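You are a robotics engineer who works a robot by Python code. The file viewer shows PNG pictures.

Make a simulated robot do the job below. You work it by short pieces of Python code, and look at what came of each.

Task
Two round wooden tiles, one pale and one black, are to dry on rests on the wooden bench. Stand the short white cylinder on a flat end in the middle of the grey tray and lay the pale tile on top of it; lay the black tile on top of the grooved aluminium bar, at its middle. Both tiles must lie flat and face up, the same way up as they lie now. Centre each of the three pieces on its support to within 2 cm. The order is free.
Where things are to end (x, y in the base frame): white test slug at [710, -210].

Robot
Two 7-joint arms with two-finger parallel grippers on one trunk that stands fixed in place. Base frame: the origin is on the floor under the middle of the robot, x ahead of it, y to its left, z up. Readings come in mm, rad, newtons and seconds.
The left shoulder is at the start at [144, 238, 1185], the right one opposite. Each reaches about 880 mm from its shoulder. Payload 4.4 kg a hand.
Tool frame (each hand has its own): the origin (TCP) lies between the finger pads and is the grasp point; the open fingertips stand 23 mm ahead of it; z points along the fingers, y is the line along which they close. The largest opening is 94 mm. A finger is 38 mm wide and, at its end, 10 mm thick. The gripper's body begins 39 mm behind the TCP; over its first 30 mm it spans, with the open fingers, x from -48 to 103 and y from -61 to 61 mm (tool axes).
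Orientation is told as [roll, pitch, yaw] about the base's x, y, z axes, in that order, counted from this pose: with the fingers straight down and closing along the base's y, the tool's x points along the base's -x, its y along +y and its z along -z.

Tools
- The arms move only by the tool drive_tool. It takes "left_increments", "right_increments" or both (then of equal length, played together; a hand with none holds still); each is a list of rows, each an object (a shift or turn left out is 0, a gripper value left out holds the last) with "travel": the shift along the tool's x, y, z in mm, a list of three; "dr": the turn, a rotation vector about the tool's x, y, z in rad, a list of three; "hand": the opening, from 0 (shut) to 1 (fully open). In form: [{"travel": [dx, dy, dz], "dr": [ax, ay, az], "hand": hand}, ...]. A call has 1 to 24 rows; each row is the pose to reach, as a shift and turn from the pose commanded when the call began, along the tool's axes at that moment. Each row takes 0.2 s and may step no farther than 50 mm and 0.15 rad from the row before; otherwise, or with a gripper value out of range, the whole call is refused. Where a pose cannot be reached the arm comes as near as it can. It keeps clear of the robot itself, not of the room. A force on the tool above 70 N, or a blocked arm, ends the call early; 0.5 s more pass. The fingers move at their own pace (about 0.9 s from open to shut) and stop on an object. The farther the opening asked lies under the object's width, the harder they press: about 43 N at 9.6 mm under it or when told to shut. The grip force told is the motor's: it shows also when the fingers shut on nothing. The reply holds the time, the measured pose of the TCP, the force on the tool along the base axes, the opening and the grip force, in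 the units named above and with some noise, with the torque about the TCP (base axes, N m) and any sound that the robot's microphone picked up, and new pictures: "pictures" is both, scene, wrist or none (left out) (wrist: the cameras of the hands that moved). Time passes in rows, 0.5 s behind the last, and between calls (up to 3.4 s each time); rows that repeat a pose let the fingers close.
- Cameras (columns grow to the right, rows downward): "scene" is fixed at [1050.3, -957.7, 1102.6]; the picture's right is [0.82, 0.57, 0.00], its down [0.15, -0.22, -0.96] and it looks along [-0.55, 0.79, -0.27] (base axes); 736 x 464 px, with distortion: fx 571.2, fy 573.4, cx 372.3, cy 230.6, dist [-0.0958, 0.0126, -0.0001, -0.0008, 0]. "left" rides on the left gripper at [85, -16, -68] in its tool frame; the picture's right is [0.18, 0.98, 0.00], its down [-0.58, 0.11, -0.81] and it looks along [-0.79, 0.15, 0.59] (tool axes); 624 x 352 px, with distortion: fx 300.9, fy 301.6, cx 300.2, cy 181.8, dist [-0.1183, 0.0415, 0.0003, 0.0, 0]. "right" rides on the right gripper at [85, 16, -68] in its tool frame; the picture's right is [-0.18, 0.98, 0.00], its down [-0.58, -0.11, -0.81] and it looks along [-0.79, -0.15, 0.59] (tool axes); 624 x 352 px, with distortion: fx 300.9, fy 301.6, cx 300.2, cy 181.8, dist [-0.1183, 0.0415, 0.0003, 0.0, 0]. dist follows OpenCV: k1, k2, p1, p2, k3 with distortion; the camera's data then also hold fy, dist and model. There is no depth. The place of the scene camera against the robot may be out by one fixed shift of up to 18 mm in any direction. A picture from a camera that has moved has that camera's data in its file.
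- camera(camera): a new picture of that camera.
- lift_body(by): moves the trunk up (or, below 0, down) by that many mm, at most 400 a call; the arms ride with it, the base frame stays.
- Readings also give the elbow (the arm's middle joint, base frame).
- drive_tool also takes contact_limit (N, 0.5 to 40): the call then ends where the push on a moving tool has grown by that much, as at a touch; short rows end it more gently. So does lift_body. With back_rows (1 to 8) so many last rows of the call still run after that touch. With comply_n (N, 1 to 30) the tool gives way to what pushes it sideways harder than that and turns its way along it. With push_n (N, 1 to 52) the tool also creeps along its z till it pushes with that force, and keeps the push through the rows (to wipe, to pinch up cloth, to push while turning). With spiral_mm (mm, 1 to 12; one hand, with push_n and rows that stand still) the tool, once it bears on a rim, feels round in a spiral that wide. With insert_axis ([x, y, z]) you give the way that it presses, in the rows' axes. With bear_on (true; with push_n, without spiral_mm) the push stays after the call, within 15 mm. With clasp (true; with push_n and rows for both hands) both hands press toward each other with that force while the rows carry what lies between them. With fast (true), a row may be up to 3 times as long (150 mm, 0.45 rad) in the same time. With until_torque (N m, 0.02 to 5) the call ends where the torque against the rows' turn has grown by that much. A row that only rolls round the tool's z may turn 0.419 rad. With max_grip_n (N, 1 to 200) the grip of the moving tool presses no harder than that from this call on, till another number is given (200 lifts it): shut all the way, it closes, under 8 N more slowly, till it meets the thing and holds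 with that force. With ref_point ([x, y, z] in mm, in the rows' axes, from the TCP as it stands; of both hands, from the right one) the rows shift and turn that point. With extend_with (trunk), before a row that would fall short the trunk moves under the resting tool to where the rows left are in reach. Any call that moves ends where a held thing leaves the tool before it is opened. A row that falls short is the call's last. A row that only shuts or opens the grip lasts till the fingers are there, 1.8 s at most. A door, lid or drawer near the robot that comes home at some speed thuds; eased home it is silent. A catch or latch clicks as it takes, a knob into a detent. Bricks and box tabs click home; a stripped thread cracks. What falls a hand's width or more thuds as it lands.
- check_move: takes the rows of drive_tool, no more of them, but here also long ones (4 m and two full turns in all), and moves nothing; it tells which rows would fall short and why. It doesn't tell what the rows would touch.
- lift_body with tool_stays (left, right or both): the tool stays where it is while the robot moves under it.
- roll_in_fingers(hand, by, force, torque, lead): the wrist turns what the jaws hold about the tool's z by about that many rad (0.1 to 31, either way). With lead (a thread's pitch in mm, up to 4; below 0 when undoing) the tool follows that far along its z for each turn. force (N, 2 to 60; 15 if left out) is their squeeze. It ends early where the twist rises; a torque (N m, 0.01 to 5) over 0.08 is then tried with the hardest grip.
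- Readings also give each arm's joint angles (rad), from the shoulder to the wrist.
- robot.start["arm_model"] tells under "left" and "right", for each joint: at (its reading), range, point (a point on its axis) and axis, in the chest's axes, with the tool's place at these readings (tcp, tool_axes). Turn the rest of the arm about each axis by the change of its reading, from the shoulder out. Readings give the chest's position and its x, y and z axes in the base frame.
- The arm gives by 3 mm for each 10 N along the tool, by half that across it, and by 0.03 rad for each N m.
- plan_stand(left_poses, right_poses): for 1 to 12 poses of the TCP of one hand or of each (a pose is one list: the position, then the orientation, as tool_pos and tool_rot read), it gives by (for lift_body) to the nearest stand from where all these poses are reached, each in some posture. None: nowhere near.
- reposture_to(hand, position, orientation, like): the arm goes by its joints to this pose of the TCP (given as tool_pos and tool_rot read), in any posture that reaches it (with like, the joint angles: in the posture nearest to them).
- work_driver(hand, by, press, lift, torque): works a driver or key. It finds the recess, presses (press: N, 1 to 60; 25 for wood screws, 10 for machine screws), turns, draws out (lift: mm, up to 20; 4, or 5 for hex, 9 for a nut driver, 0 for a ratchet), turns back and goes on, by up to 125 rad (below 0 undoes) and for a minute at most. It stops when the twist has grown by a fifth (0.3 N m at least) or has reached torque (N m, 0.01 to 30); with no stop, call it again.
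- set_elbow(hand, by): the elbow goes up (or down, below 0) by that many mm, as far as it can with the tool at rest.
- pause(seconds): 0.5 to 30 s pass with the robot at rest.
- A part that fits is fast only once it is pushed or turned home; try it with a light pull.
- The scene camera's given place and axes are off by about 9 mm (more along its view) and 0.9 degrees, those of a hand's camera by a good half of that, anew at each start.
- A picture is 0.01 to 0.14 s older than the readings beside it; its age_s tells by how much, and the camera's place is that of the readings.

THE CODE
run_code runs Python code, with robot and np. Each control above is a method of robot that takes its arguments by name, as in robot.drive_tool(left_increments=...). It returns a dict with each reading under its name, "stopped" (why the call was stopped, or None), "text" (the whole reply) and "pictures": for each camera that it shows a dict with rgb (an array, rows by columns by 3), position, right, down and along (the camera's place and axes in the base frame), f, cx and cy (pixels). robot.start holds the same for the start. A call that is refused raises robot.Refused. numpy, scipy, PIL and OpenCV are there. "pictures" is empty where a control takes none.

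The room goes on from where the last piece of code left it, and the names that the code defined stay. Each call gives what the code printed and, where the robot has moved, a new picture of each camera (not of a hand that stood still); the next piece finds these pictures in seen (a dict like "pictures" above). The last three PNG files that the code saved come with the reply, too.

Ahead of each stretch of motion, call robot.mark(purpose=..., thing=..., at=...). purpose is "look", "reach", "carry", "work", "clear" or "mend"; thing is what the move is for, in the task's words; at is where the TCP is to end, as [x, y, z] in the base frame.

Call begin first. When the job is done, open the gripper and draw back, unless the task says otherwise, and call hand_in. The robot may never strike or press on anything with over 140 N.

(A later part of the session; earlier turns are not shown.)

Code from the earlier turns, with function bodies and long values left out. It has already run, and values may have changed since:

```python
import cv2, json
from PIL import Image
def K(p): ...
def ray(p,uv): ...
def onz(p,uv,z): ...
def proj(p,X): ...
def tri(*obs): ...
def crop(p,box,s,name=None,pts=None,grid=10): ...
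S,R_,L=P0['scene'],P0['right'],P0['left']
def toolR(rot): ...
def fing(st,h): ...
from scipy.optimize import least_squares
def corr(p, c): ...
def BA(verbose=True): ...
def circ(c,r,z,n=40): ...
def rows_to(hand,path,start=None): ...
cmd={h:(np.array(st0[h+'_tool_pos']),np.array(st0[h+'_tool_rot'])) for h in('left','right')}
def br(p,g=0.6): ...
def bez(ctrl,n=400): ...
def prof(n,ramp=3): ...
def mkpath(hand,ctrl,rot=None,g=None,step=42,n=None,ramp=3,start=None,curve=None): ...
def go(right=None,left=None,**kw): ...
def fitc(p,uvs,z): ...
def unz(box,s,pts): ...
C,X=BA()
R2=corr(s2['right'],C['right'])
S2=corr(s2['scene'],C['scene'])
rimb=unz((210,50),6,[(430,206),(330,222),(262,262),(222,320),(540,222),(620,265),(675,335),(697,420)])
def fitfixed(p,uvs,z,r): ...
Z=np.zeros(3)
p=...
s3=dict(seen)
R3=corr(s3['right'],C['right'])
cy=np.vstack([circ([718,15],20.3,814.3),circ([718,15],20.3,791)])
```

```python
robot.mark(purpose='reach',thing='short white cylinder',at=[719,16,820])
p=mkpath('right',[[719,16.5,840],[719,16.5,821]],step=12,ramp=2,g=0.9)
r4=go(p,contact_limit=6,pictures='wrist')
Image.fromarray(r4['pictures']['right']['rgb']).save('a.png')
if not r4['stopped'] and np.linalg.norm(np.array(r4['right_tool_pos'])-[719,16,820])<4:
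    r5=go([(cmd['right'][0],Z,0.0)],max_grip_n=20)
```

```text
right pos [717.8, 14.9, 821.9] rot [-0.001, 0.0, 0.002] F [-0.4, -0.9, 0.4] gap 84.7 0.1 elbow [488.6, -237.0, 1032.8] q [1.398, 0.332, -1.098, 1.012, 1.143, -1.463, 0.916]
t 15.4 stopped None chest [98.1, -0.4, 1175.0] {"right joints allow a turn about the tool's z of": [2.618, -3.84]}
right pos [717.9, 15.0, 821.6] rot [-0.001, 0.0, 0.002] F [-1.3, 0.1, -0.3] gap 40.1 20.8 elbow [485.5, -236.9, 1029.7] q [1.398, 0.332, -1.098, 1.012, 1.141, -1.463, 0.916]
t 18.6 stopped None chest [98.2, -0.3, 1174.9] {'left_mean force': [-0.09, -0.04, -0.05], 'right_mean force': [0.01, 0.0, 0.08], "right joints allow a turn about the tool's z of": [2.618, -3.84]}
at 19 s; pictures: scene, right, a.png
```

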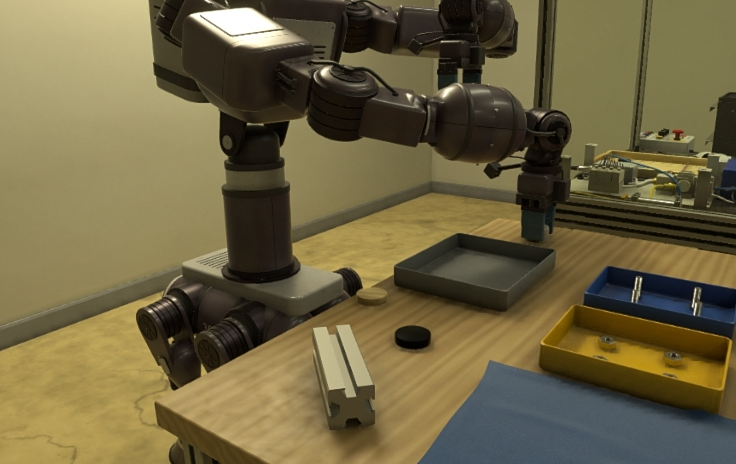

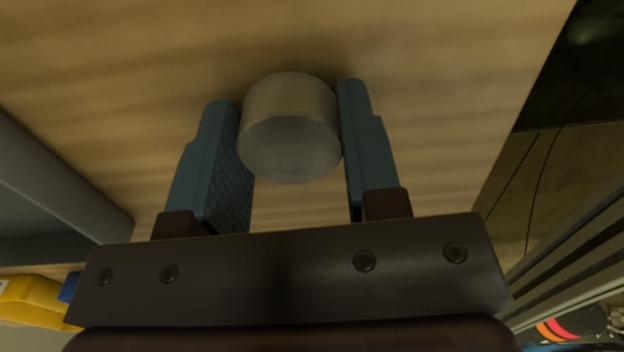

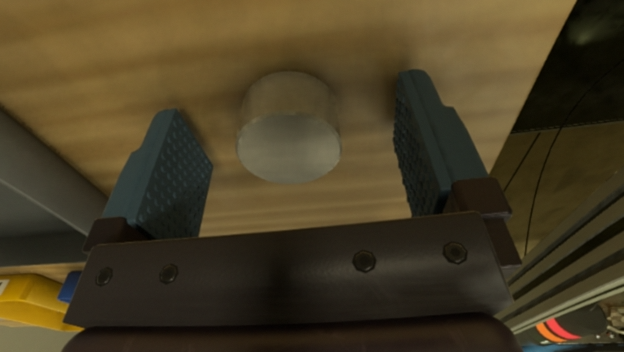

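```python
robot.mark(purpose='carry',thing='short white cylinder',at=[710,-210,824])
p=mkpath('right',[[719,16.5,920],[710,-209.5,920],[710,-209.5,836]],step=36)
print(np.array([q[0] for q in p]))
print(robot.check_move(right_increments=rows_to('right',p))['text'])
r6=go(p,pictures='both')
if not r6['stopped'] and r6['right_finger_gap']>36:
    p=[([710,-209.5,z],Z,None) for z in (832,829,827,825.5,824,822.5,821,819.5,818)]
    r7=go(p,contact_limit=3)
    print(r7['text'])
```

```text
[[ 718.98   15.95  829.3 ]
 [ 718.73    9.8   848.45]
 [ 717.89  -11.47  872.1 ]
 [ 716.62  -43.26  887.95]
 [ 715.24  -78.01  895.68]
 [ 713.82 -113.59  896.99]
 [ 712.42 -148.83  891.97]
 [ 711.1  -181.84  878.87]
 [ 710.25 -203.2   858.62]
 [ 710.02 -209.11  841.93]
 [ 710.   -209.5   836.  ]]
every row is in reach
right pos [710.4, -211.7, 835.2] rot [-0.001, 0.0, 0.002] F [0.7, -0.1, 0.1] gap 40.1 21.0 elbow [440.4, -422.6, 1041.8] q [1.206, 0.808, -0.991, 1.37, 1.21, -1.477, 0.749]
t 21.1 stopped None chest [98.4, -0.3, 1174.6] {"right joints allow a turn about the tool's z of": [2.967, -3.665]}
right pos [710.6, -210.1, 825.0] rot [-0.001, 0.0, 0.002] F [-0.2, 0.0, 0.5] gap 40.1 20.7 elbow [441.8, -418.9, 1036.3] q [1.196, 0.796, -0.995, 1.354, 1.197, -1.461, 0.744]
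t 22.8 stopped stopped in row 6 (right hand): the force on the tool changed by as much as was asked; the commanded pose now lies on the row's line, as far along as the tool got chest [98.4, -0.3, 1174.6] {"right joints allow a turn about the tool's z of": [2.967, -3.665], 'stopped in row 6 (right hand)': "the force on the tool changed by as much as was asked; the commanded pose now lies on the row's line, as far along as the tool got"}
clock: 22.8
left_tool_pos: [490.8, 147.8, 1041.7]
left_tool_rot: [0.0, 0.0, 0.002]
left_contact_force: [-0.3, 0.7, 0.0]
left_ft_torque: [-0.04, 0.05, 0.02]
left_finger_gap: 94.1
left_finger_force: 0.1
left_joint angles: [1.419, 1.101, -0.951, 2.276, -1.553, 1.703, -1.67]
left_elbow: [426.2, 485.8, 1159.5]
right_tool_pos: [710.6, -210.1, 825.0]
right_tool_rot: [-0.001, 0.0, 0.002]
right_contact_force: [-0.2, 0.0, 0.5]
right_ft_torque: [0.01, 0.02, 0.02]
right_finger_gap: 40.1
right_finger_force: 20.7
right_joint angles: [1.196, 0.796, -0.995, 1.354, 1.197, -1.461, 0.744]
right_elbow: [441.8, -418.9, 1036.3]
right joints allow a turn about the tool's z of: [2.967, -3.665]
trunk travel left (down, up): [-184.0, 205.0]
chest position: [98.4, -0.3, 1174.6]
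chest axes: [[0.9647, 0.0, -0.2632], [0.0, 1.0, 0.0], [0.2632, 0.0, 0.9647]]
stopped in row 6 (right hand): the force on the tool changed by as much as was asked; the commanded pose now lies on the row's line, as far along as the tool got
at 23 s; pictures: scene, right
```

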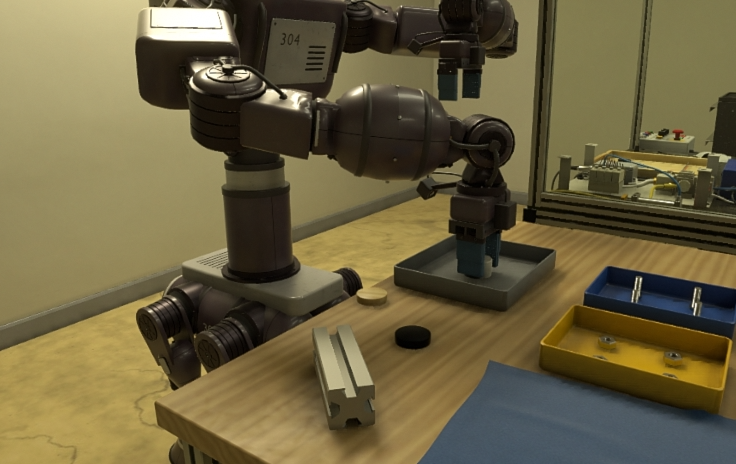

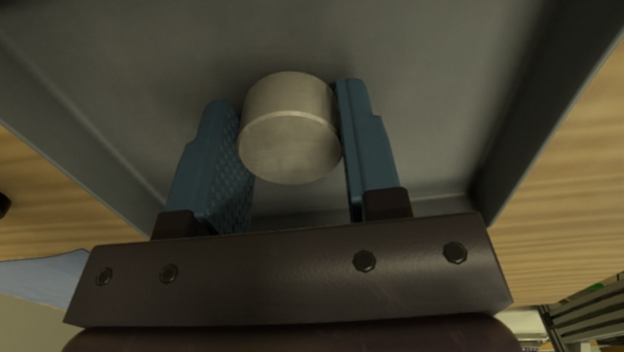

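```python
s7=dict(seen)
G=0.67
robot.mark(purpose='clear',thing='short white cylinder',at=[711,-210,825])
c0=cmd['right'][0].copy()
r8=go([(c0,Z,G)],pictures='wrist')
if r8['right_finger_gap']>58:
    robot.mark(purpose='reach',thing='pale tile',at=[630,-366,816])
    p=mkpath('right',[c0+[0,0,50],c0+[0,0,75],[630,-366,905],[630,-366,858]],step=34,g=G)
    print(np.array([q[0] for q in p]))
    r9=go(p)
```

```text
right pos [710.6, -210.1, 824.9] rot [-0.001, 0.0, 0.002] F [-0.2, 0.5, 0.5] gap 62.5 0.0 elbow [439.5, -423.4, 1034.9] q [1.196, 0.796, -0.995, 1.354, 1.197, -1.461, 0.744]
t 23.3 stopped None chest [98.4, -0.3, 1174.6] {'left_mean force': [0.32, 0.42, -0.14], 'right_mean force': [0.43, -0.03, -0.02], "right joints allow a turn about the tool's z of": [2.967, -3.665]}
[[ 710.58 -210.13  832.39]
 [ 709.79 -211.66  850.24]
 [ 702.79 -225.21  873.56]
 [ 689.48 -250.95  885.85]
 [ 675.09 -278.79  890.25]
 [ 660.54 -306.92  889.95]
 [ 646.18 -334.69  885.04]
 [ 635.02 -356.29  875.05]
 [ 630.39 -365.24  863.19]
 [ 630.   -366.    858.  ]]
right pos [629.2, -365.4, 858.0] rot [-0.001, -0.002, 0.002] F [0.8, 0.4, 1.0] gap 62.5 0.0 elbow [341.0, -549.1, 1082.3] q [0.977, 1.208, -0.874, 1.674, 1.318, -1.41, 0.644]
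t 25.8 stopped None chest [98.8, -0.3, 1174.1] {"right joints allow a turn about the tool's z of": [2.443, -3.665]}
at 26 s; pictures: scene, right
```

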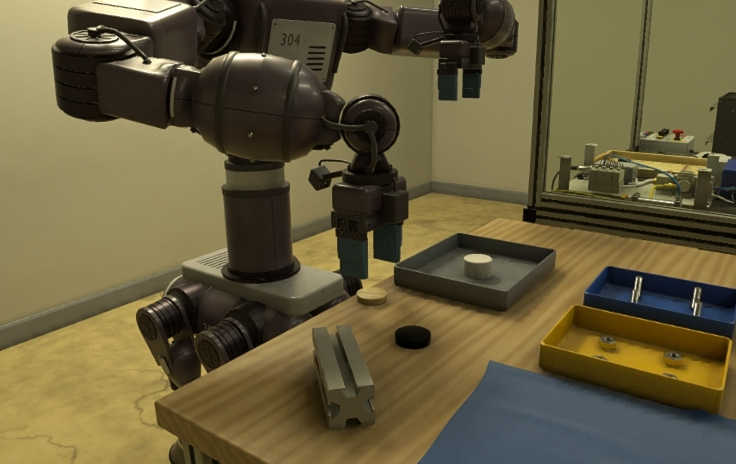

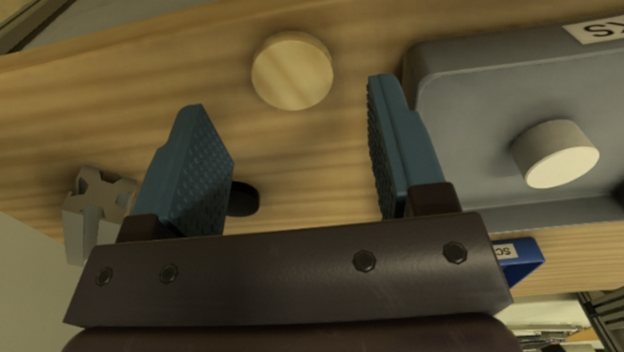

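```python
s9=dict(seen);R9=corr(s9['right'],C['right']);S9=corr(s9['scene'],C['scene'])
cy=np.vstack([circ(X['pale'],20,X['pale'][2]),circ(X['pale'],20,790.5)])
crop(R9,(235,15,350,125),8,'a.png',proj(R9,cy))
crop(br(S9,.8),(325,230,505,315),7,'b.png',proj(S9,np.vstack([fing(r9,'right'),cy,circ([711,-210],20,817.3),circ([711,-210],20,793.5)])))
a=crop(br(R9,.8),(40,140,280,280),5,None,proj(R9,[X['b1'],X['b2'],X['b3'],[*X['b1'][:2],790.5],[*X['b2'][:2],790.5],*circ(X['black'],20,799.7)]),20)
b=crop(br(R9,.8),(384,20,624,200),5,None,proj(R9,[X['t1'],*circ([711,-210],20,817.3)]),20)
Image.fromarray(np.vstack([a,b])).save('c.png')
```

```text
at 26 s; pictures: a.png, b.png, c.png
```

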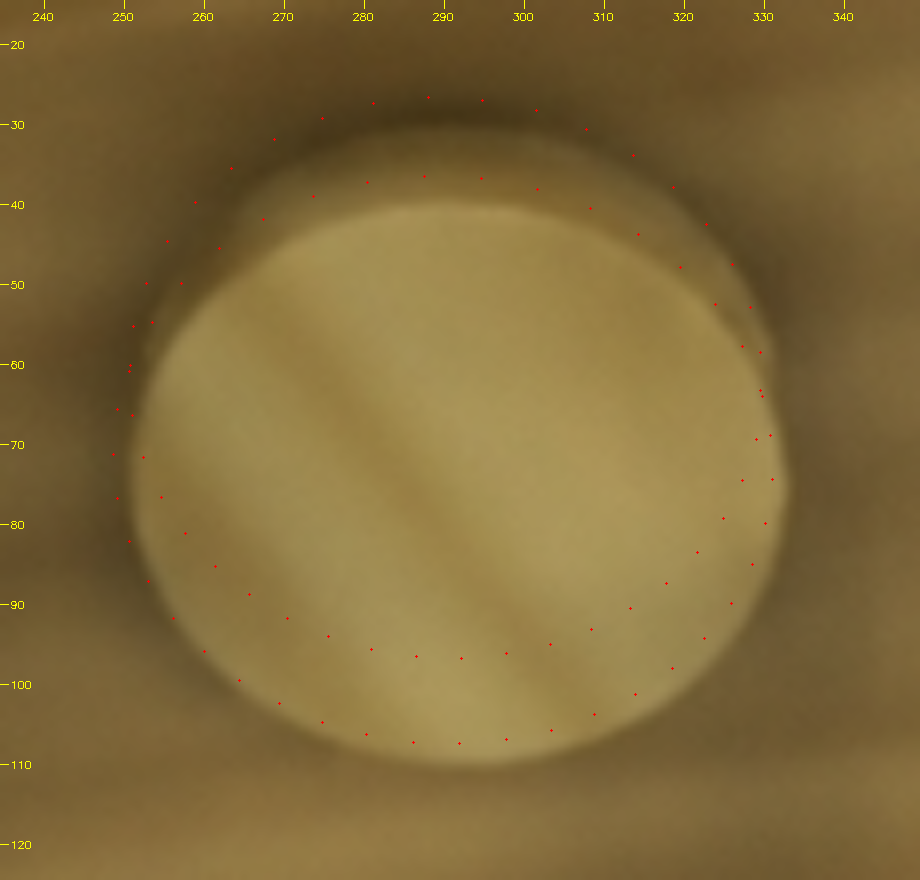

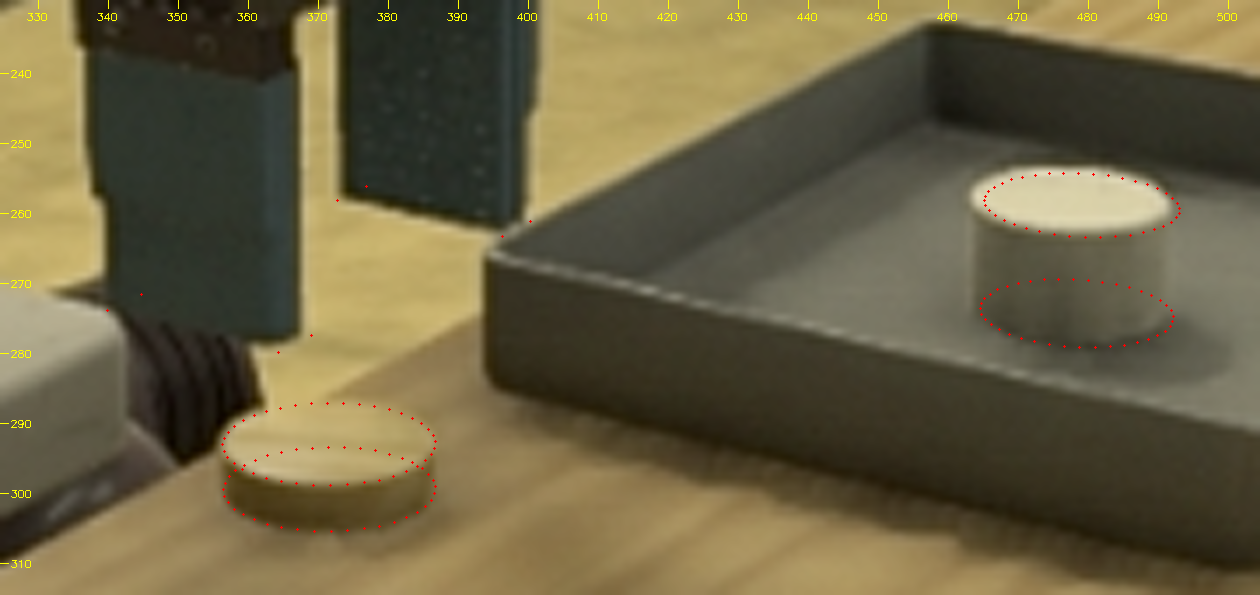

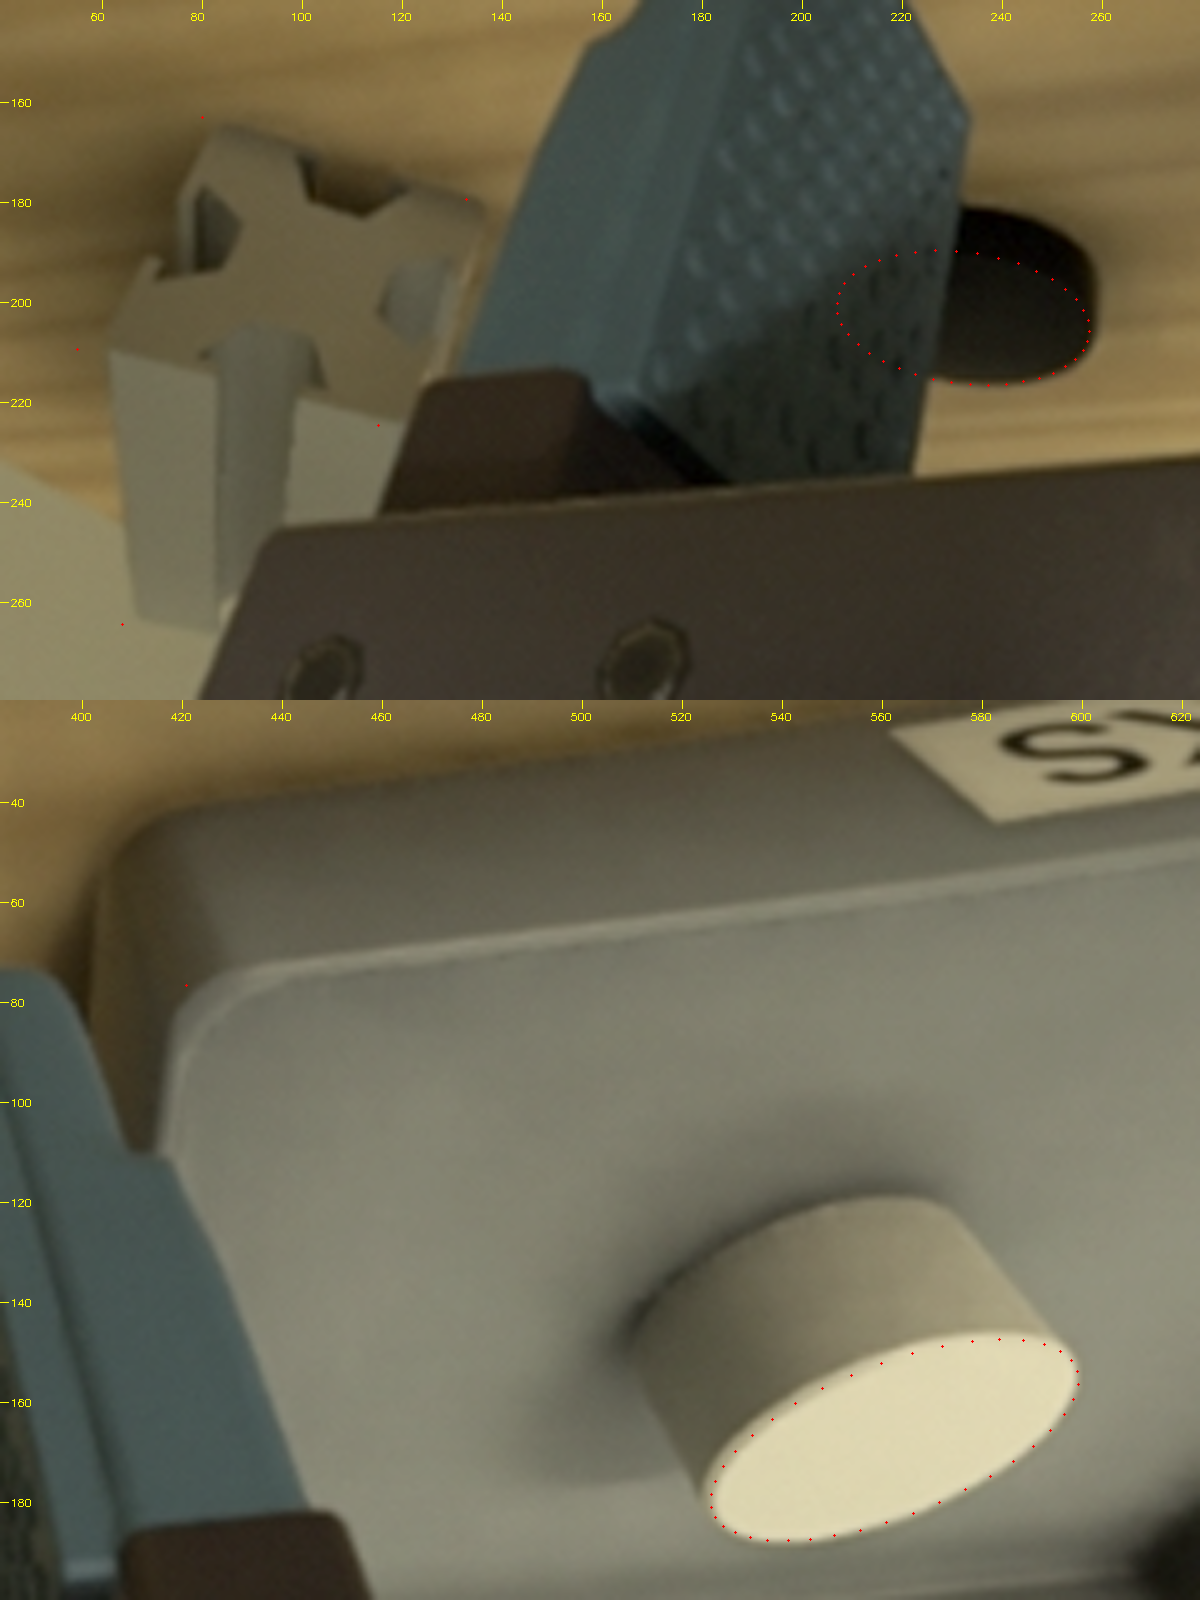

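```python
rim=unz((235,15),8,[(450,204),(130,480),(789,490),(470,768),(220,290),(690,290),(220,670),(700,672)])
cp,rr,e=fitc(R9,rim,799.4);print(cp,rr,e)
robot.mark(purpose='reach',thing='pale tile',at=[float(cp[0]),float(cp[1]),815])
t=np.array([cp[0]+.3,cp[1]-.3,815.0])
p=mkpath('right',[t+[0,0,25],t],step=10,ramp=2,g=G)
r10=go(p,contact_limit=4)
```

```text
[ 632.16 -365.34  799.4 ] 20.11193973323185 0.1768091077665154
right pos [631.4, -364.9, 814.9] rot [-0.001, 0.0, 0.002] F [-0.4, 0.7, -0.1] gap 62.5 0.0 elbow [341.3, -538.3, 1059.5] q [0.942, 1.152, -0.899, 1.609, 1.267, -1.356, 0.621]
t 28.0 stopped None chest [98.4, -0.6, 1175.2] {"right joints allow a turn about the tool's z of": [2.443, -3.665]}
at 28 s; pictures: scene, right
```

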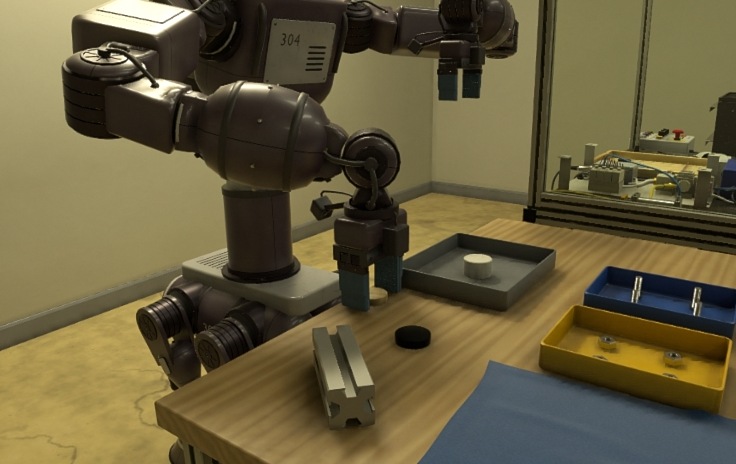

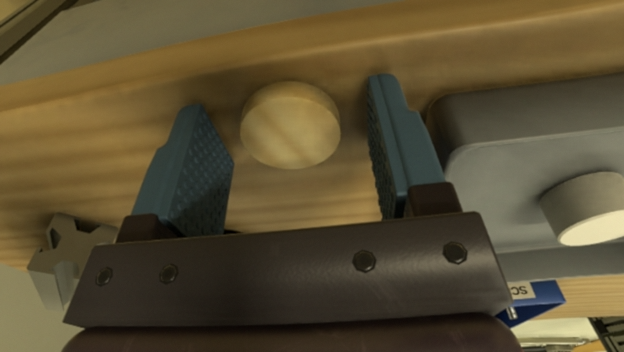

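```python
s10=dict(seen)
c0=cmd['right'][0].copy()
r11=go([(c0,Z,0.0)],max_grip_n=15,pictures='wrist')
Image.fromarray(r11['pictures']['right']['rgb']).save('a.png')
if 36<r11['right_finger_gap']<43 and not r11['stopped']:
    robot.mark(purpose='carry',thing='pale tile',at=[710.5,-210,842])
    p=mkpath('right',[c0+[0,0,65],c0+[0,0,95],[710.3,-210.3,905],[710.3,-210.3,853]],step=34)
    print(np.array([q[0] for q in p]))
    r12=go(p)
```

```text
right pos [631.8, -364.5, 814.7] rot [-0.001, 0.0, 0.002] F [0.1, -1.2, 0.6] gap 39.9 12.1 elbow [342.6, -538.6, 1060.7] q [0.944, 1.15, -0.899, 1.607, 1.267, -1.356, 0.621]
t 30.2 stopped None chest [98.4, -0.6, 1175.3] {'left_mean force': [-0.15, 0.09, 0.04], 'right_mean force': [-0.12, 0.01, 0.03], "right joints allow a turn about the tool's z of": [2.443, -3.665]}
[[ 632.46 -365.62  822.86]
 [ 632.88 -364.79  841.93]
 [ 637.44 -355.7   870.09]
 [ 649.93 -330.76  888.08]
 [ 664.78 -301.13  893.64]
 [ 679.85 -271.06  892.3 ]
 [ 694.57 -241.69  885.01]
 [ 705.67 -219.54  872.11]
 [ 709.95 -210.99  858.55]
 [ 710.3  -210.3   853.  ]]
right pos [709.6, -210.4, 852.1] rot [-0.001, 0.002, 0.002] F [-0.2, 0.3, -0.5] gap 39.9 13.1 elbow [437.6, -425.9, 1047.3] q [1.21, 0.815, -0.962, 1.393, 1.21, -1.515, 0.756]
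t 32.8 stopped None chest [99.0, 0.2, 1176.2] {"right joints allow a turn about the tool's z of": [2.793, -3.665]}
at 33 s; pictures: scene, right, a.png
```

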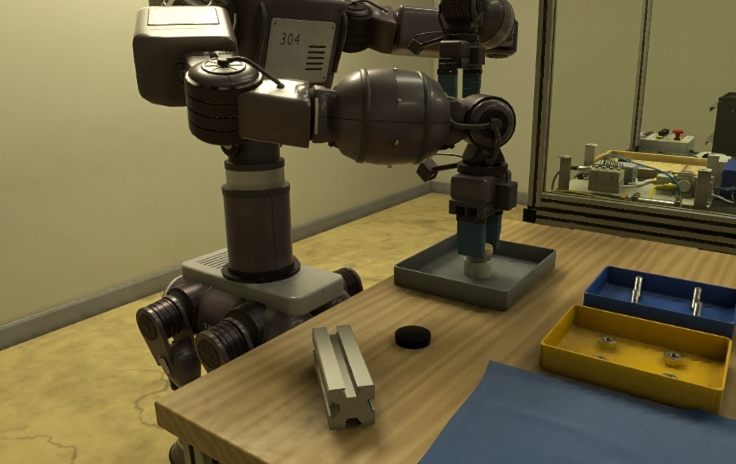

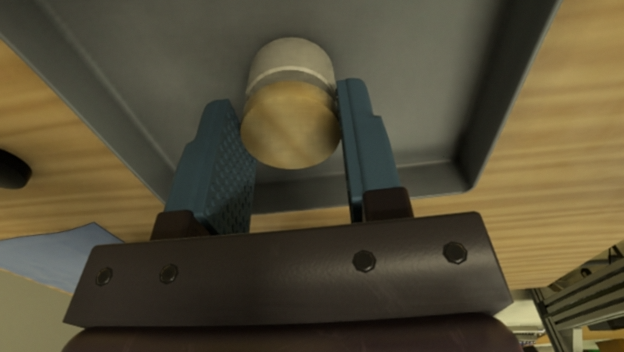

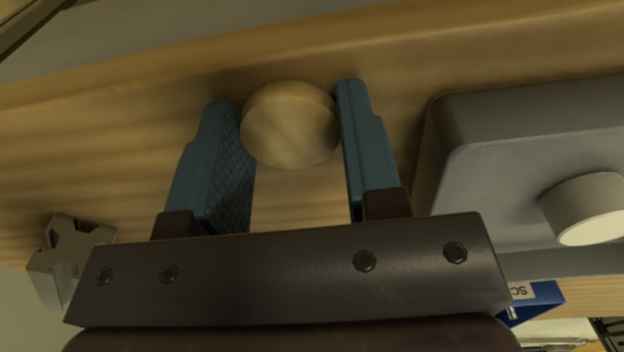

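```python
s12=dict(seen);R12=corr(s12['right'],C['right'])
cy=np.vstack([circ([711,-210],20,817.3),circ([711,-210],20,793.5),circ([710.2,-210.4],20,836.8)])
crop(R12,(225,25,355,180),6,'a.png',proj(R12,cy))
p=[([710.5,-210.2,z],Z,None) for z in (849,846,844,842.5,841,839.5,838,836.5)]
r13=go(p,contact_limit=2.5)
```

```text
right pos [710.9, -210.4, 842.7] rot [-0.001, 0.0, 0.002] F [0.4, -0.9, 0.3] gap 39.9 13.1 elbow [440.4, -424.3, 1041.1] q [1.201, 0.806, -0.963, 1.382, 1.201, -1.503, 0.75]
t 34.3 stopped stopped in row 5 (right hand): the force on the tool changed by as much as was asked; the commanded pose now lies on the row's line, as far along as the tool got chest [98.9, 0.2, 1176.2] {"right joints allow a turn about the tool's z of": [2.967, -3.665], 'stopped in row 5 (right hand)': "the force on the tool changed by as much as was asked; the commanded pose now lies on the row's line, as far along as the tool got"}
at 34 s; pictures: scene, right, a.png
```

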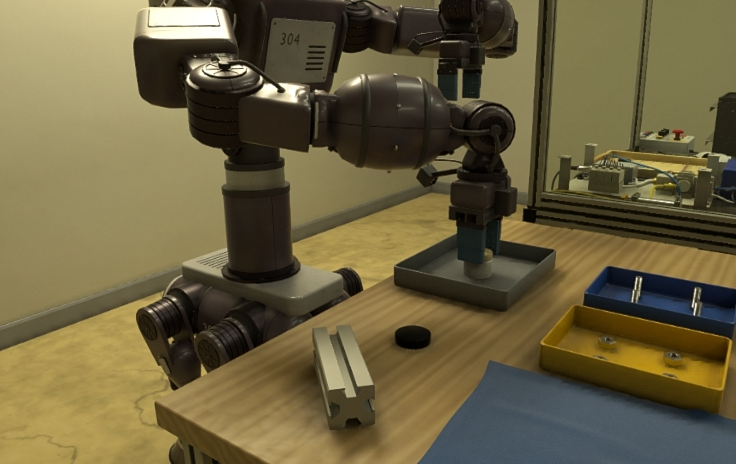

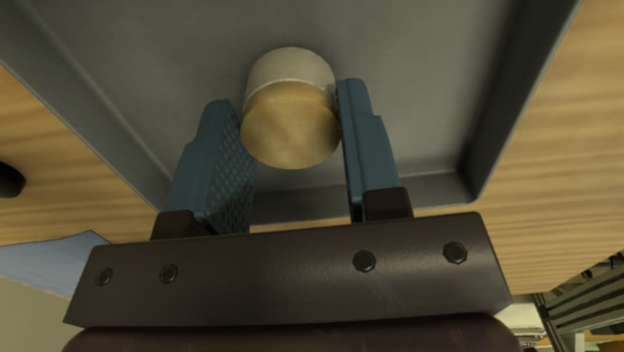

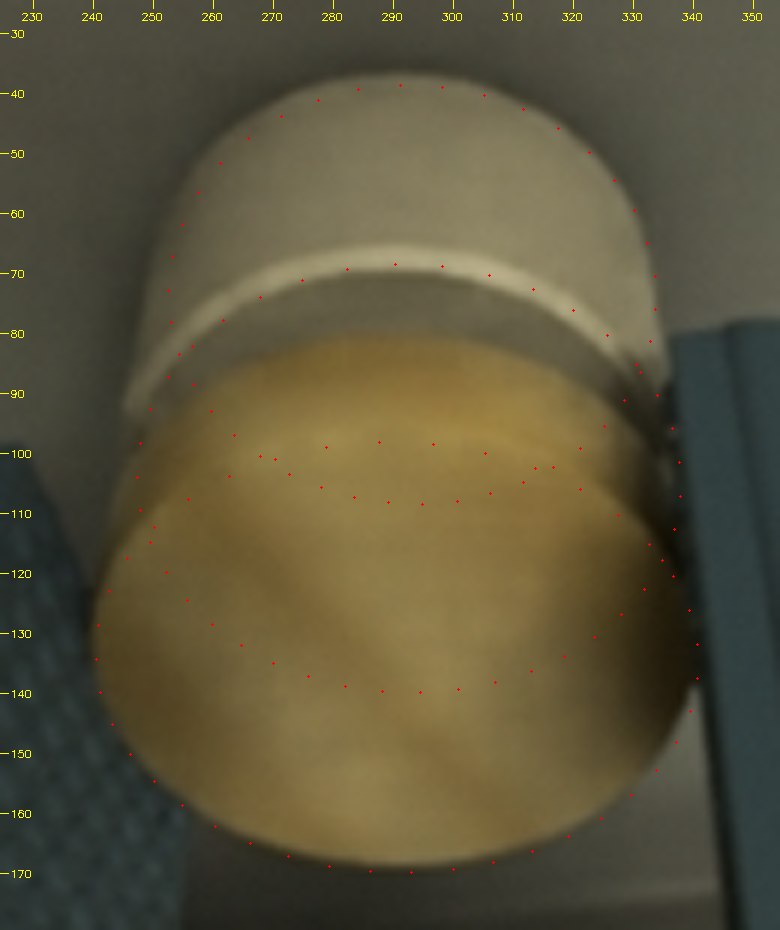

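```python
robot.mark(purpose='clear',thing='pale tile',at=[711,-210,843])
c0=cmd['right'][0].copy()
r14=go([(c0,Z,G)],pictures='wrist')
if r14['right_finger_gap']>58:
    robot.mark(purpose='reach',thing='black tile',at=[738,-435,815])
    p=mkpath('right',[c0+[0,0,40],c0+[0,0,60],c0+[0,0,60],[738,-435,900],[738,-435,856]],step=38,g=G)
    print(np.array([q[0] for q in p]))
    r15=go(p)
```

```text
right pos [710.9, -210.5, 842.7] rot [-0.001, 0.0, 0.002] F [-0.1, -0.5, -0.2] gap 62.7 0.1 elbow [436.5, -423.3, 1041.8] q [1.201, 0.806, -0.963, 1.382, 1.201, -1.503, 0.75]
t 35.1 stopped None chest [98.9, 0.2, 1176.2] {'left_mean force': [0.02, 0.04, -0.02], 'right_mean force': [-0.12, -0.16, 0.04], "right joints allow a turn about the tool's z of": [2.967, -3.665]}
[[ 710.9  -210.4   850.58]
 [ 710.98 -211.05  869.7 ]
 [ 713.11 -228.68  891.76]
 [ 717.1  -261.8   896.3 ]
 [ 721.15 -295.31  895.83]
 [ 725.18 -328.74  893.2 ]
 [ 729.19 -361.97  888.72]
 [ 733.15 -394.77  881.77]
 [ 736.31 -420.97  872.15]
 [ 737.83 -433.59  861.39]
 [ 738.   -435.    856.  ]]
right pos [736.9, -435.1, 857.8] rot [-0.001, 0.0, 0.002] F [0.7, 0.2, -0.9] gap 62.7 0.0 elbow [399.1, -494.1, 1073.9] q [1.136, 1.026, -0.864, 1.1, 1.321, -1.438, 0.257]
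t 37.6 stopped None chest [99.1, 0.2, 1176.0] {"right joints allow a turn about the tool's z of": [2.793, -3.142]}
at 38 s; pictures: scene, right
```

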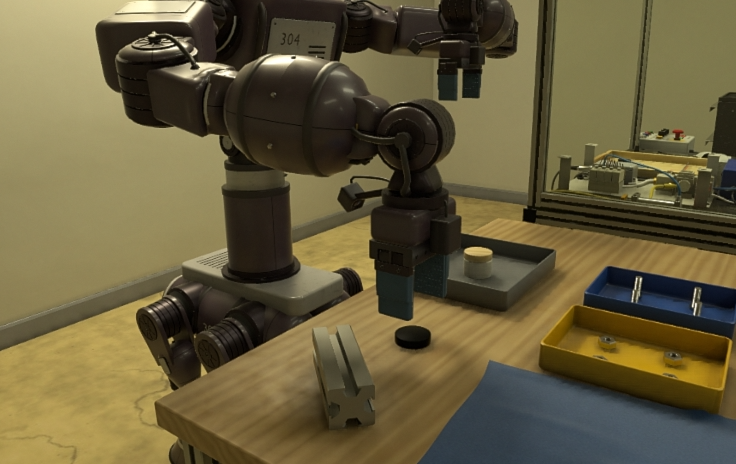

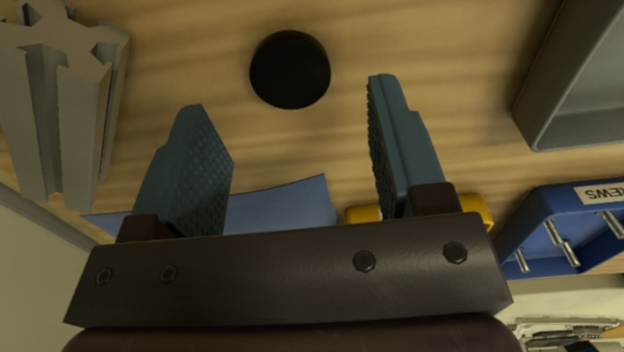

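```python
s15=dict(seen);R15=corr(s15['right'],C['right'])
m=(s15['right']['rgb'].astype(int).sum(2)<130).astype(np.uint8);m[:,:235]=0;m[:,345:]=0;m[125:]=0
ct=max(cv2.findContours(m,cv2.RETR_EXTERNAL,cv2.CHAIN_APPROX_NONE)[0],key=len)[:,0]
cb,rr,e=fitc(R15,[tuple(map(float,q)) for q in ct if q[1]>72],799.3);print(cb,rr,e)
print(fitc(R15,[tuple(map(float,q)) for q in ct if q[1]<60],790))
crop(br(R15,.8),(0,0,170,230),5,'a.png',proj(R15,[X['b1'],X['b2'],X['b3'],X['b4']]),20)
if np.linalg.norm(cb[:2]-[738,-435])<5:
    robot.mark(purpose='reach',thing='black tile',at=[float(cb[0]),float(cb[1]),815])
    t=np.array([cb[0]+.3,cb[1],814.0])
    p=mkpath('right',[t+[0,0,25],t],step=10,ramp=2,g=G)
    r16=go(p,contact_limit=4)
```

```text
[ 737.52 -435.47  799.3 ] 19.83380726374175 0.19247626676854704
(array([ 737.45, -435.45,  790.  ]), np.float64(19.361198000605523), np.float64(0.13065937813634096))
right pos [736.6, -434.3, 813.9] rot [-0.001, 0.0, 0.002] F [-2.0, 0.7, 0.2] gap 62.7 0.0 elbow [399.7, -481.4, 1053.1] q [1.107, 0.97, -0.873, 1.026, 1.292, -1.377, 0.225]
t 40.0 stopped None chest [99.1, 0.2, 1176.0] {"right joints allow a turn about the tool's z of": [2.793, -3.142]}
at 40 s; pictures: scene, right, a.png
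```

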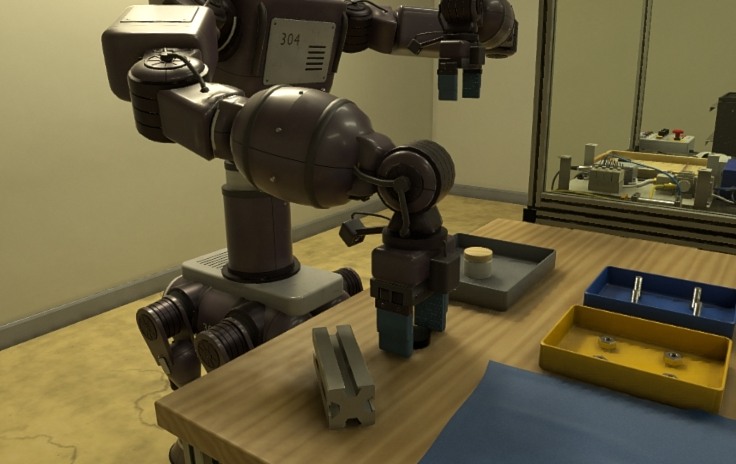

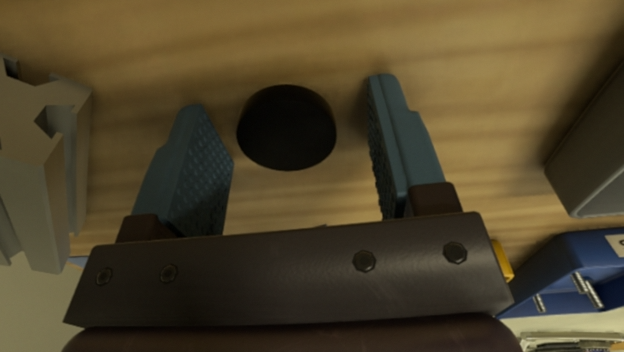

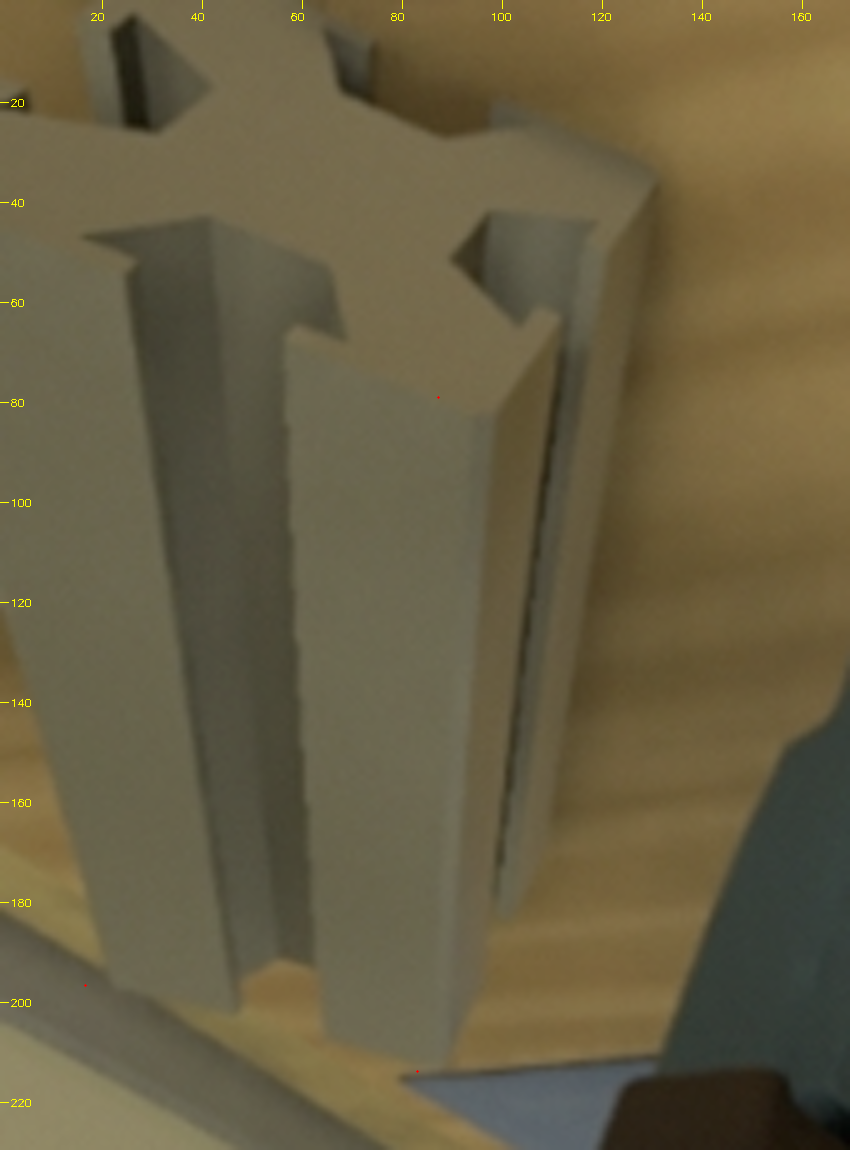

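```python
for z in (828.5,830):
    Q=np.array([onz(R15,u,z) for u in [(25,54),(57,66),(47.5,202.5),(64.5,207)]]);print(z,Q.mean(0),np.linalg.norm(Q[:2].mean(0)-Q[2:].mean(0)))
print(tri((R15,(57,66)),(R9,(99,219))),tri((R15,(25,54)),(R9,(83,214.5))))
bm=np.array([onz(R15,u,829.5) for u in [(25,54),(57,66),(47.5,202.5),(64.5,207)]]).mean(0)
assert np.linalg.norm(bm[:2]-[733,-560])<6
c0=cmd['right'][0].copy()
tb=np.array([bm[0]-0.5,bm[1],865.])
p=mkpath('right',[c0+[0,0,60],c0+[0,0,90],tb+[0,0,40],tb],step=30)
print(np.array([q[0] for q in p]))
ck=robot.check_move(right_increments=rows_to('right',p+[(tb-[0,0,16],Z,None)]))['text'];print(ck)
r17=go([(c0,Z,0.0)],max_grip_n=15)
if 36<r17['right_finger_gap']<43 and not r17['stopped'] and 'every row' in ck:
    robot.mark(purpose='carry',thing='black tile',at=[float(tb[0]),float(tb[1]),853])
    r18=go(p)
```

```text
828.5 [ 735.05 -560.88  828.5 ] 119.94552714716298
830 [ 733.8  -558.67  830.  ] 118.12255236920961
(array([ 694.24, -516.02,  828.79]), [0.0, 0.0]) (array([ 687.8 , -524.59,  828.05]), [0.0, 0.0])
[[ 737.81 -435.48  820.16]
 [ 737.8  -435.86  835.12]
 [ 737.67 -440.    858.44]
 [ 737.16 -455.31  879.45]
 [ 736.37 -479.28  890.05]
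 [ 735.5  -505.47  892.72]
 [ 734.64 -531.56  889.21]
 [ 733.99 -551.34  879.96]
 [ 733.74 -558.83  869.35]
 [ 733.72 -559.41  865.  ]]
every row is in reach
right pos [736.7, -434.2, 813.9] rot [-0.001, 0.0, 0.002] F [-0.3, 0.3, 0.4] gap 39.9 12.4 elbow [399.7, -481.4, 1053.1] q [1.107, 0.97, -0.873, 1.026, 1.292, -1.377, 0.225]
t 42.2 stopped None chest [99.1, 0.2, 1176.0] {'left_mean force': [-0.01, 0.12, 0.04], 'right_mean force': [0.07, -0.06, 0.0], "right joints allow a turn about the tool's z of": [2.793, -3.142]}
right pos [733.9, -559.3, 865.3] rot [-0.001, 0.0, 0.002] F [-0.4, 0.0, 0.3] gap 39.7 12.9 elbow [395.6, -502.6, 1084.0] q [1.152, 1.065, -0.824, 0.794, 1.367, -1.421, -0.08]
t 44.6 stopped None chest [98.8, 1.7, 1175.3] {"right joints allow a turn about the tool's z of": [3.142, -2.793]}
at 45 s; pictures: scene, right
```

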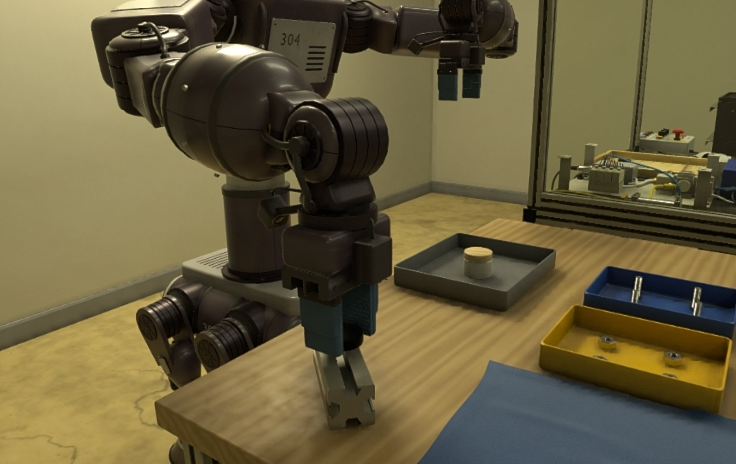

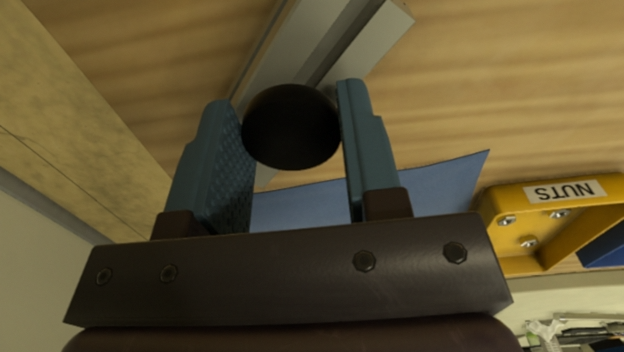

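```python
s18=dict(seen);R18=corr(s18['right'],C['right'])
print('b2',onz(R18,(415,21),828.5),onz(R15,(97,83),828.5))
p=[([734,-560.7,z],Z,None) for z in (861,857,854.5,853,851.5,850,848.5,847)]
r19=go(p,contact_limit=2.5)
```

```text
b2 [ 703.25 -506.67  828.5 ] [ 704.54 -506.18  828.5 ]
right pos [732.8, -560.9, 855.4] rot [-0.001, 0.0, 0.002] F [0.5, 0.8, 0.2] gap 39.7 13.1 elbow [395.2, -497.7, 1083.1] q [1.147, 1.047, -0.824, 0.766, 1.361, -1.405, -0.094]
t 46.4 stopped stopped in row 6 (right hand): the force on the tool changed by as much as was asked; the commanded pose now lies on the row's line, as far along as the tool got chest [98.6, 1.7, 1175.3] {"right joints allow a turn about the tool's z of": [3.142, -2.793], 'stopped in row 6 (right hand)': "the force on the tool changed by as much as was asked; the commanded pose now lies on the row's line, as far along as the tool got"}
at 46 s; pictures: scene, right
```

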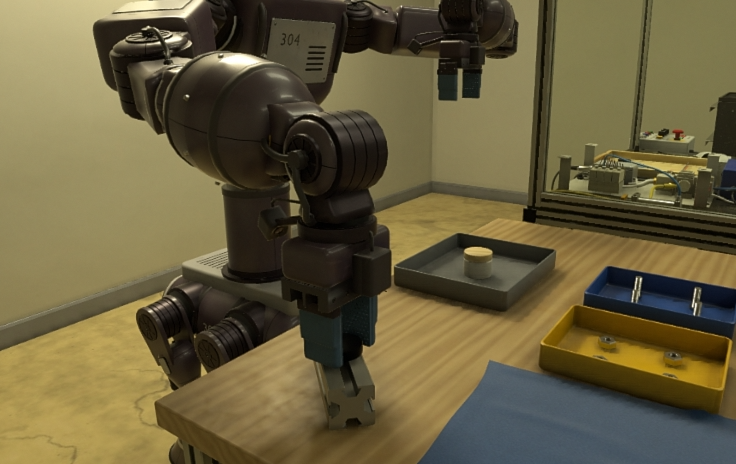

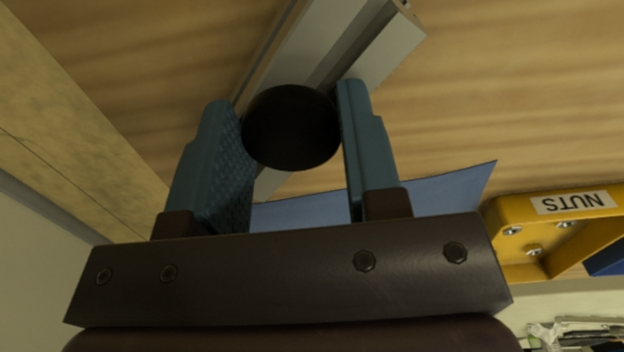

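```python
s19=dict(seen);R19=corr(s19['right'],C['right'])
avg=np.mean([robot.camera(camera='scene')['pictures']['scene']['rgb'] for _ in range(6)],0).astype(np.uint8)
q=dict(s19['scene']);q['rgb']=avg
Image.fromarray(np.hstack([crop(br(s18['scene'],.55),(295,310,385,400),8),crop(br(q,.55),(295,310,385,400),8)])).save('a.png')
Image.fromarray(np.hstack([crop(br(s18['right'],.55),(220,50,360,190),5),crop(br(s19['right'],.55),(220,50,360,190),5)])).save('b.png')
```

```text
at 46 s; pictures: a.png, b.png
```

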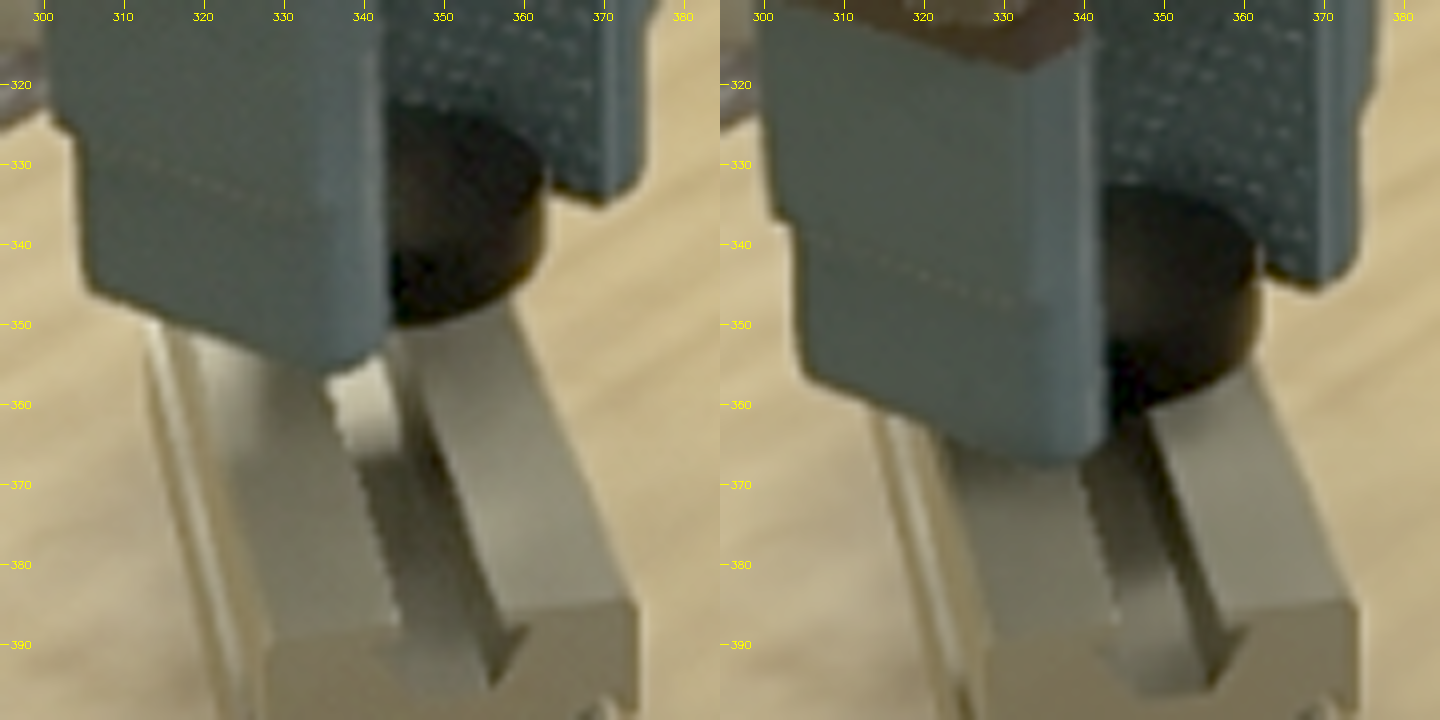

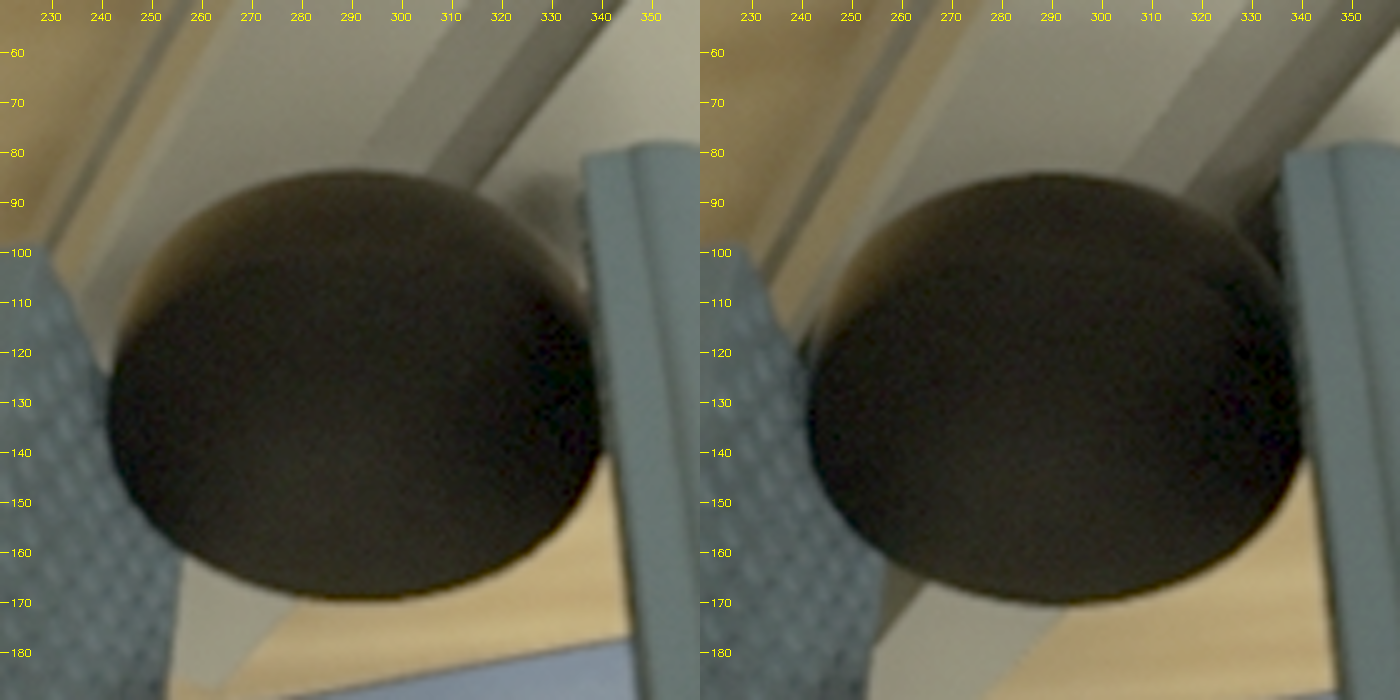

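```python
robot.mark(purpose='clear',thing='black tile',at=[600,-480,980])
c0=cmd['right'][0].copy()-[0,0,1.0]
r20=go([(c0,Z,G),(c0,Z,G)],pictures='wrist')
Image.fromarray(r20['pictures']['right']['rgb']).save('a.png')
if r20['right_finger_gap']>58:
    p=mkpath('right',[c0+[0,0,60],c0+[0,0,105],[600,-480,980]],step=36,g=1.0)
    p[0]=(p[0][0],p[0][1],G)
    r21=go(p)
```

```text
right pos [734.0, -558.8, 854.0] rot [-0.001, 0.0, 0.002] F [0.4, 0.4, 0.4] gap 62.7 0.0 elbow [397.0, -498.8, 1079.7] q [1.145, 1.045, -0.824, 0.763, 1.36, -1.403, -0.096]
t 47.3 stopped None chest [98.7, 1.7, 1175.3] {"right joints allow a turn about the tool's z of": [3.142, -2.793]}
right pos [600.2, -481.6, 978.9] rot [-0.003, -0.002, 0.002] F [0.7, 0.5, -0.9] gap 93.5 0.2 elbow [272.1, -590.7, 1170.0] q [0.899, 1.508, -0.672, 1.702, 1.55, -1.494, 0.419]
t 49.7 stopped None chest [98.3, -0.0, 1174.6] {"right joints allow a turn about the tool's z of": [2.443, -3.316]}
at 50 s; pictures: scene, right, a.png
```

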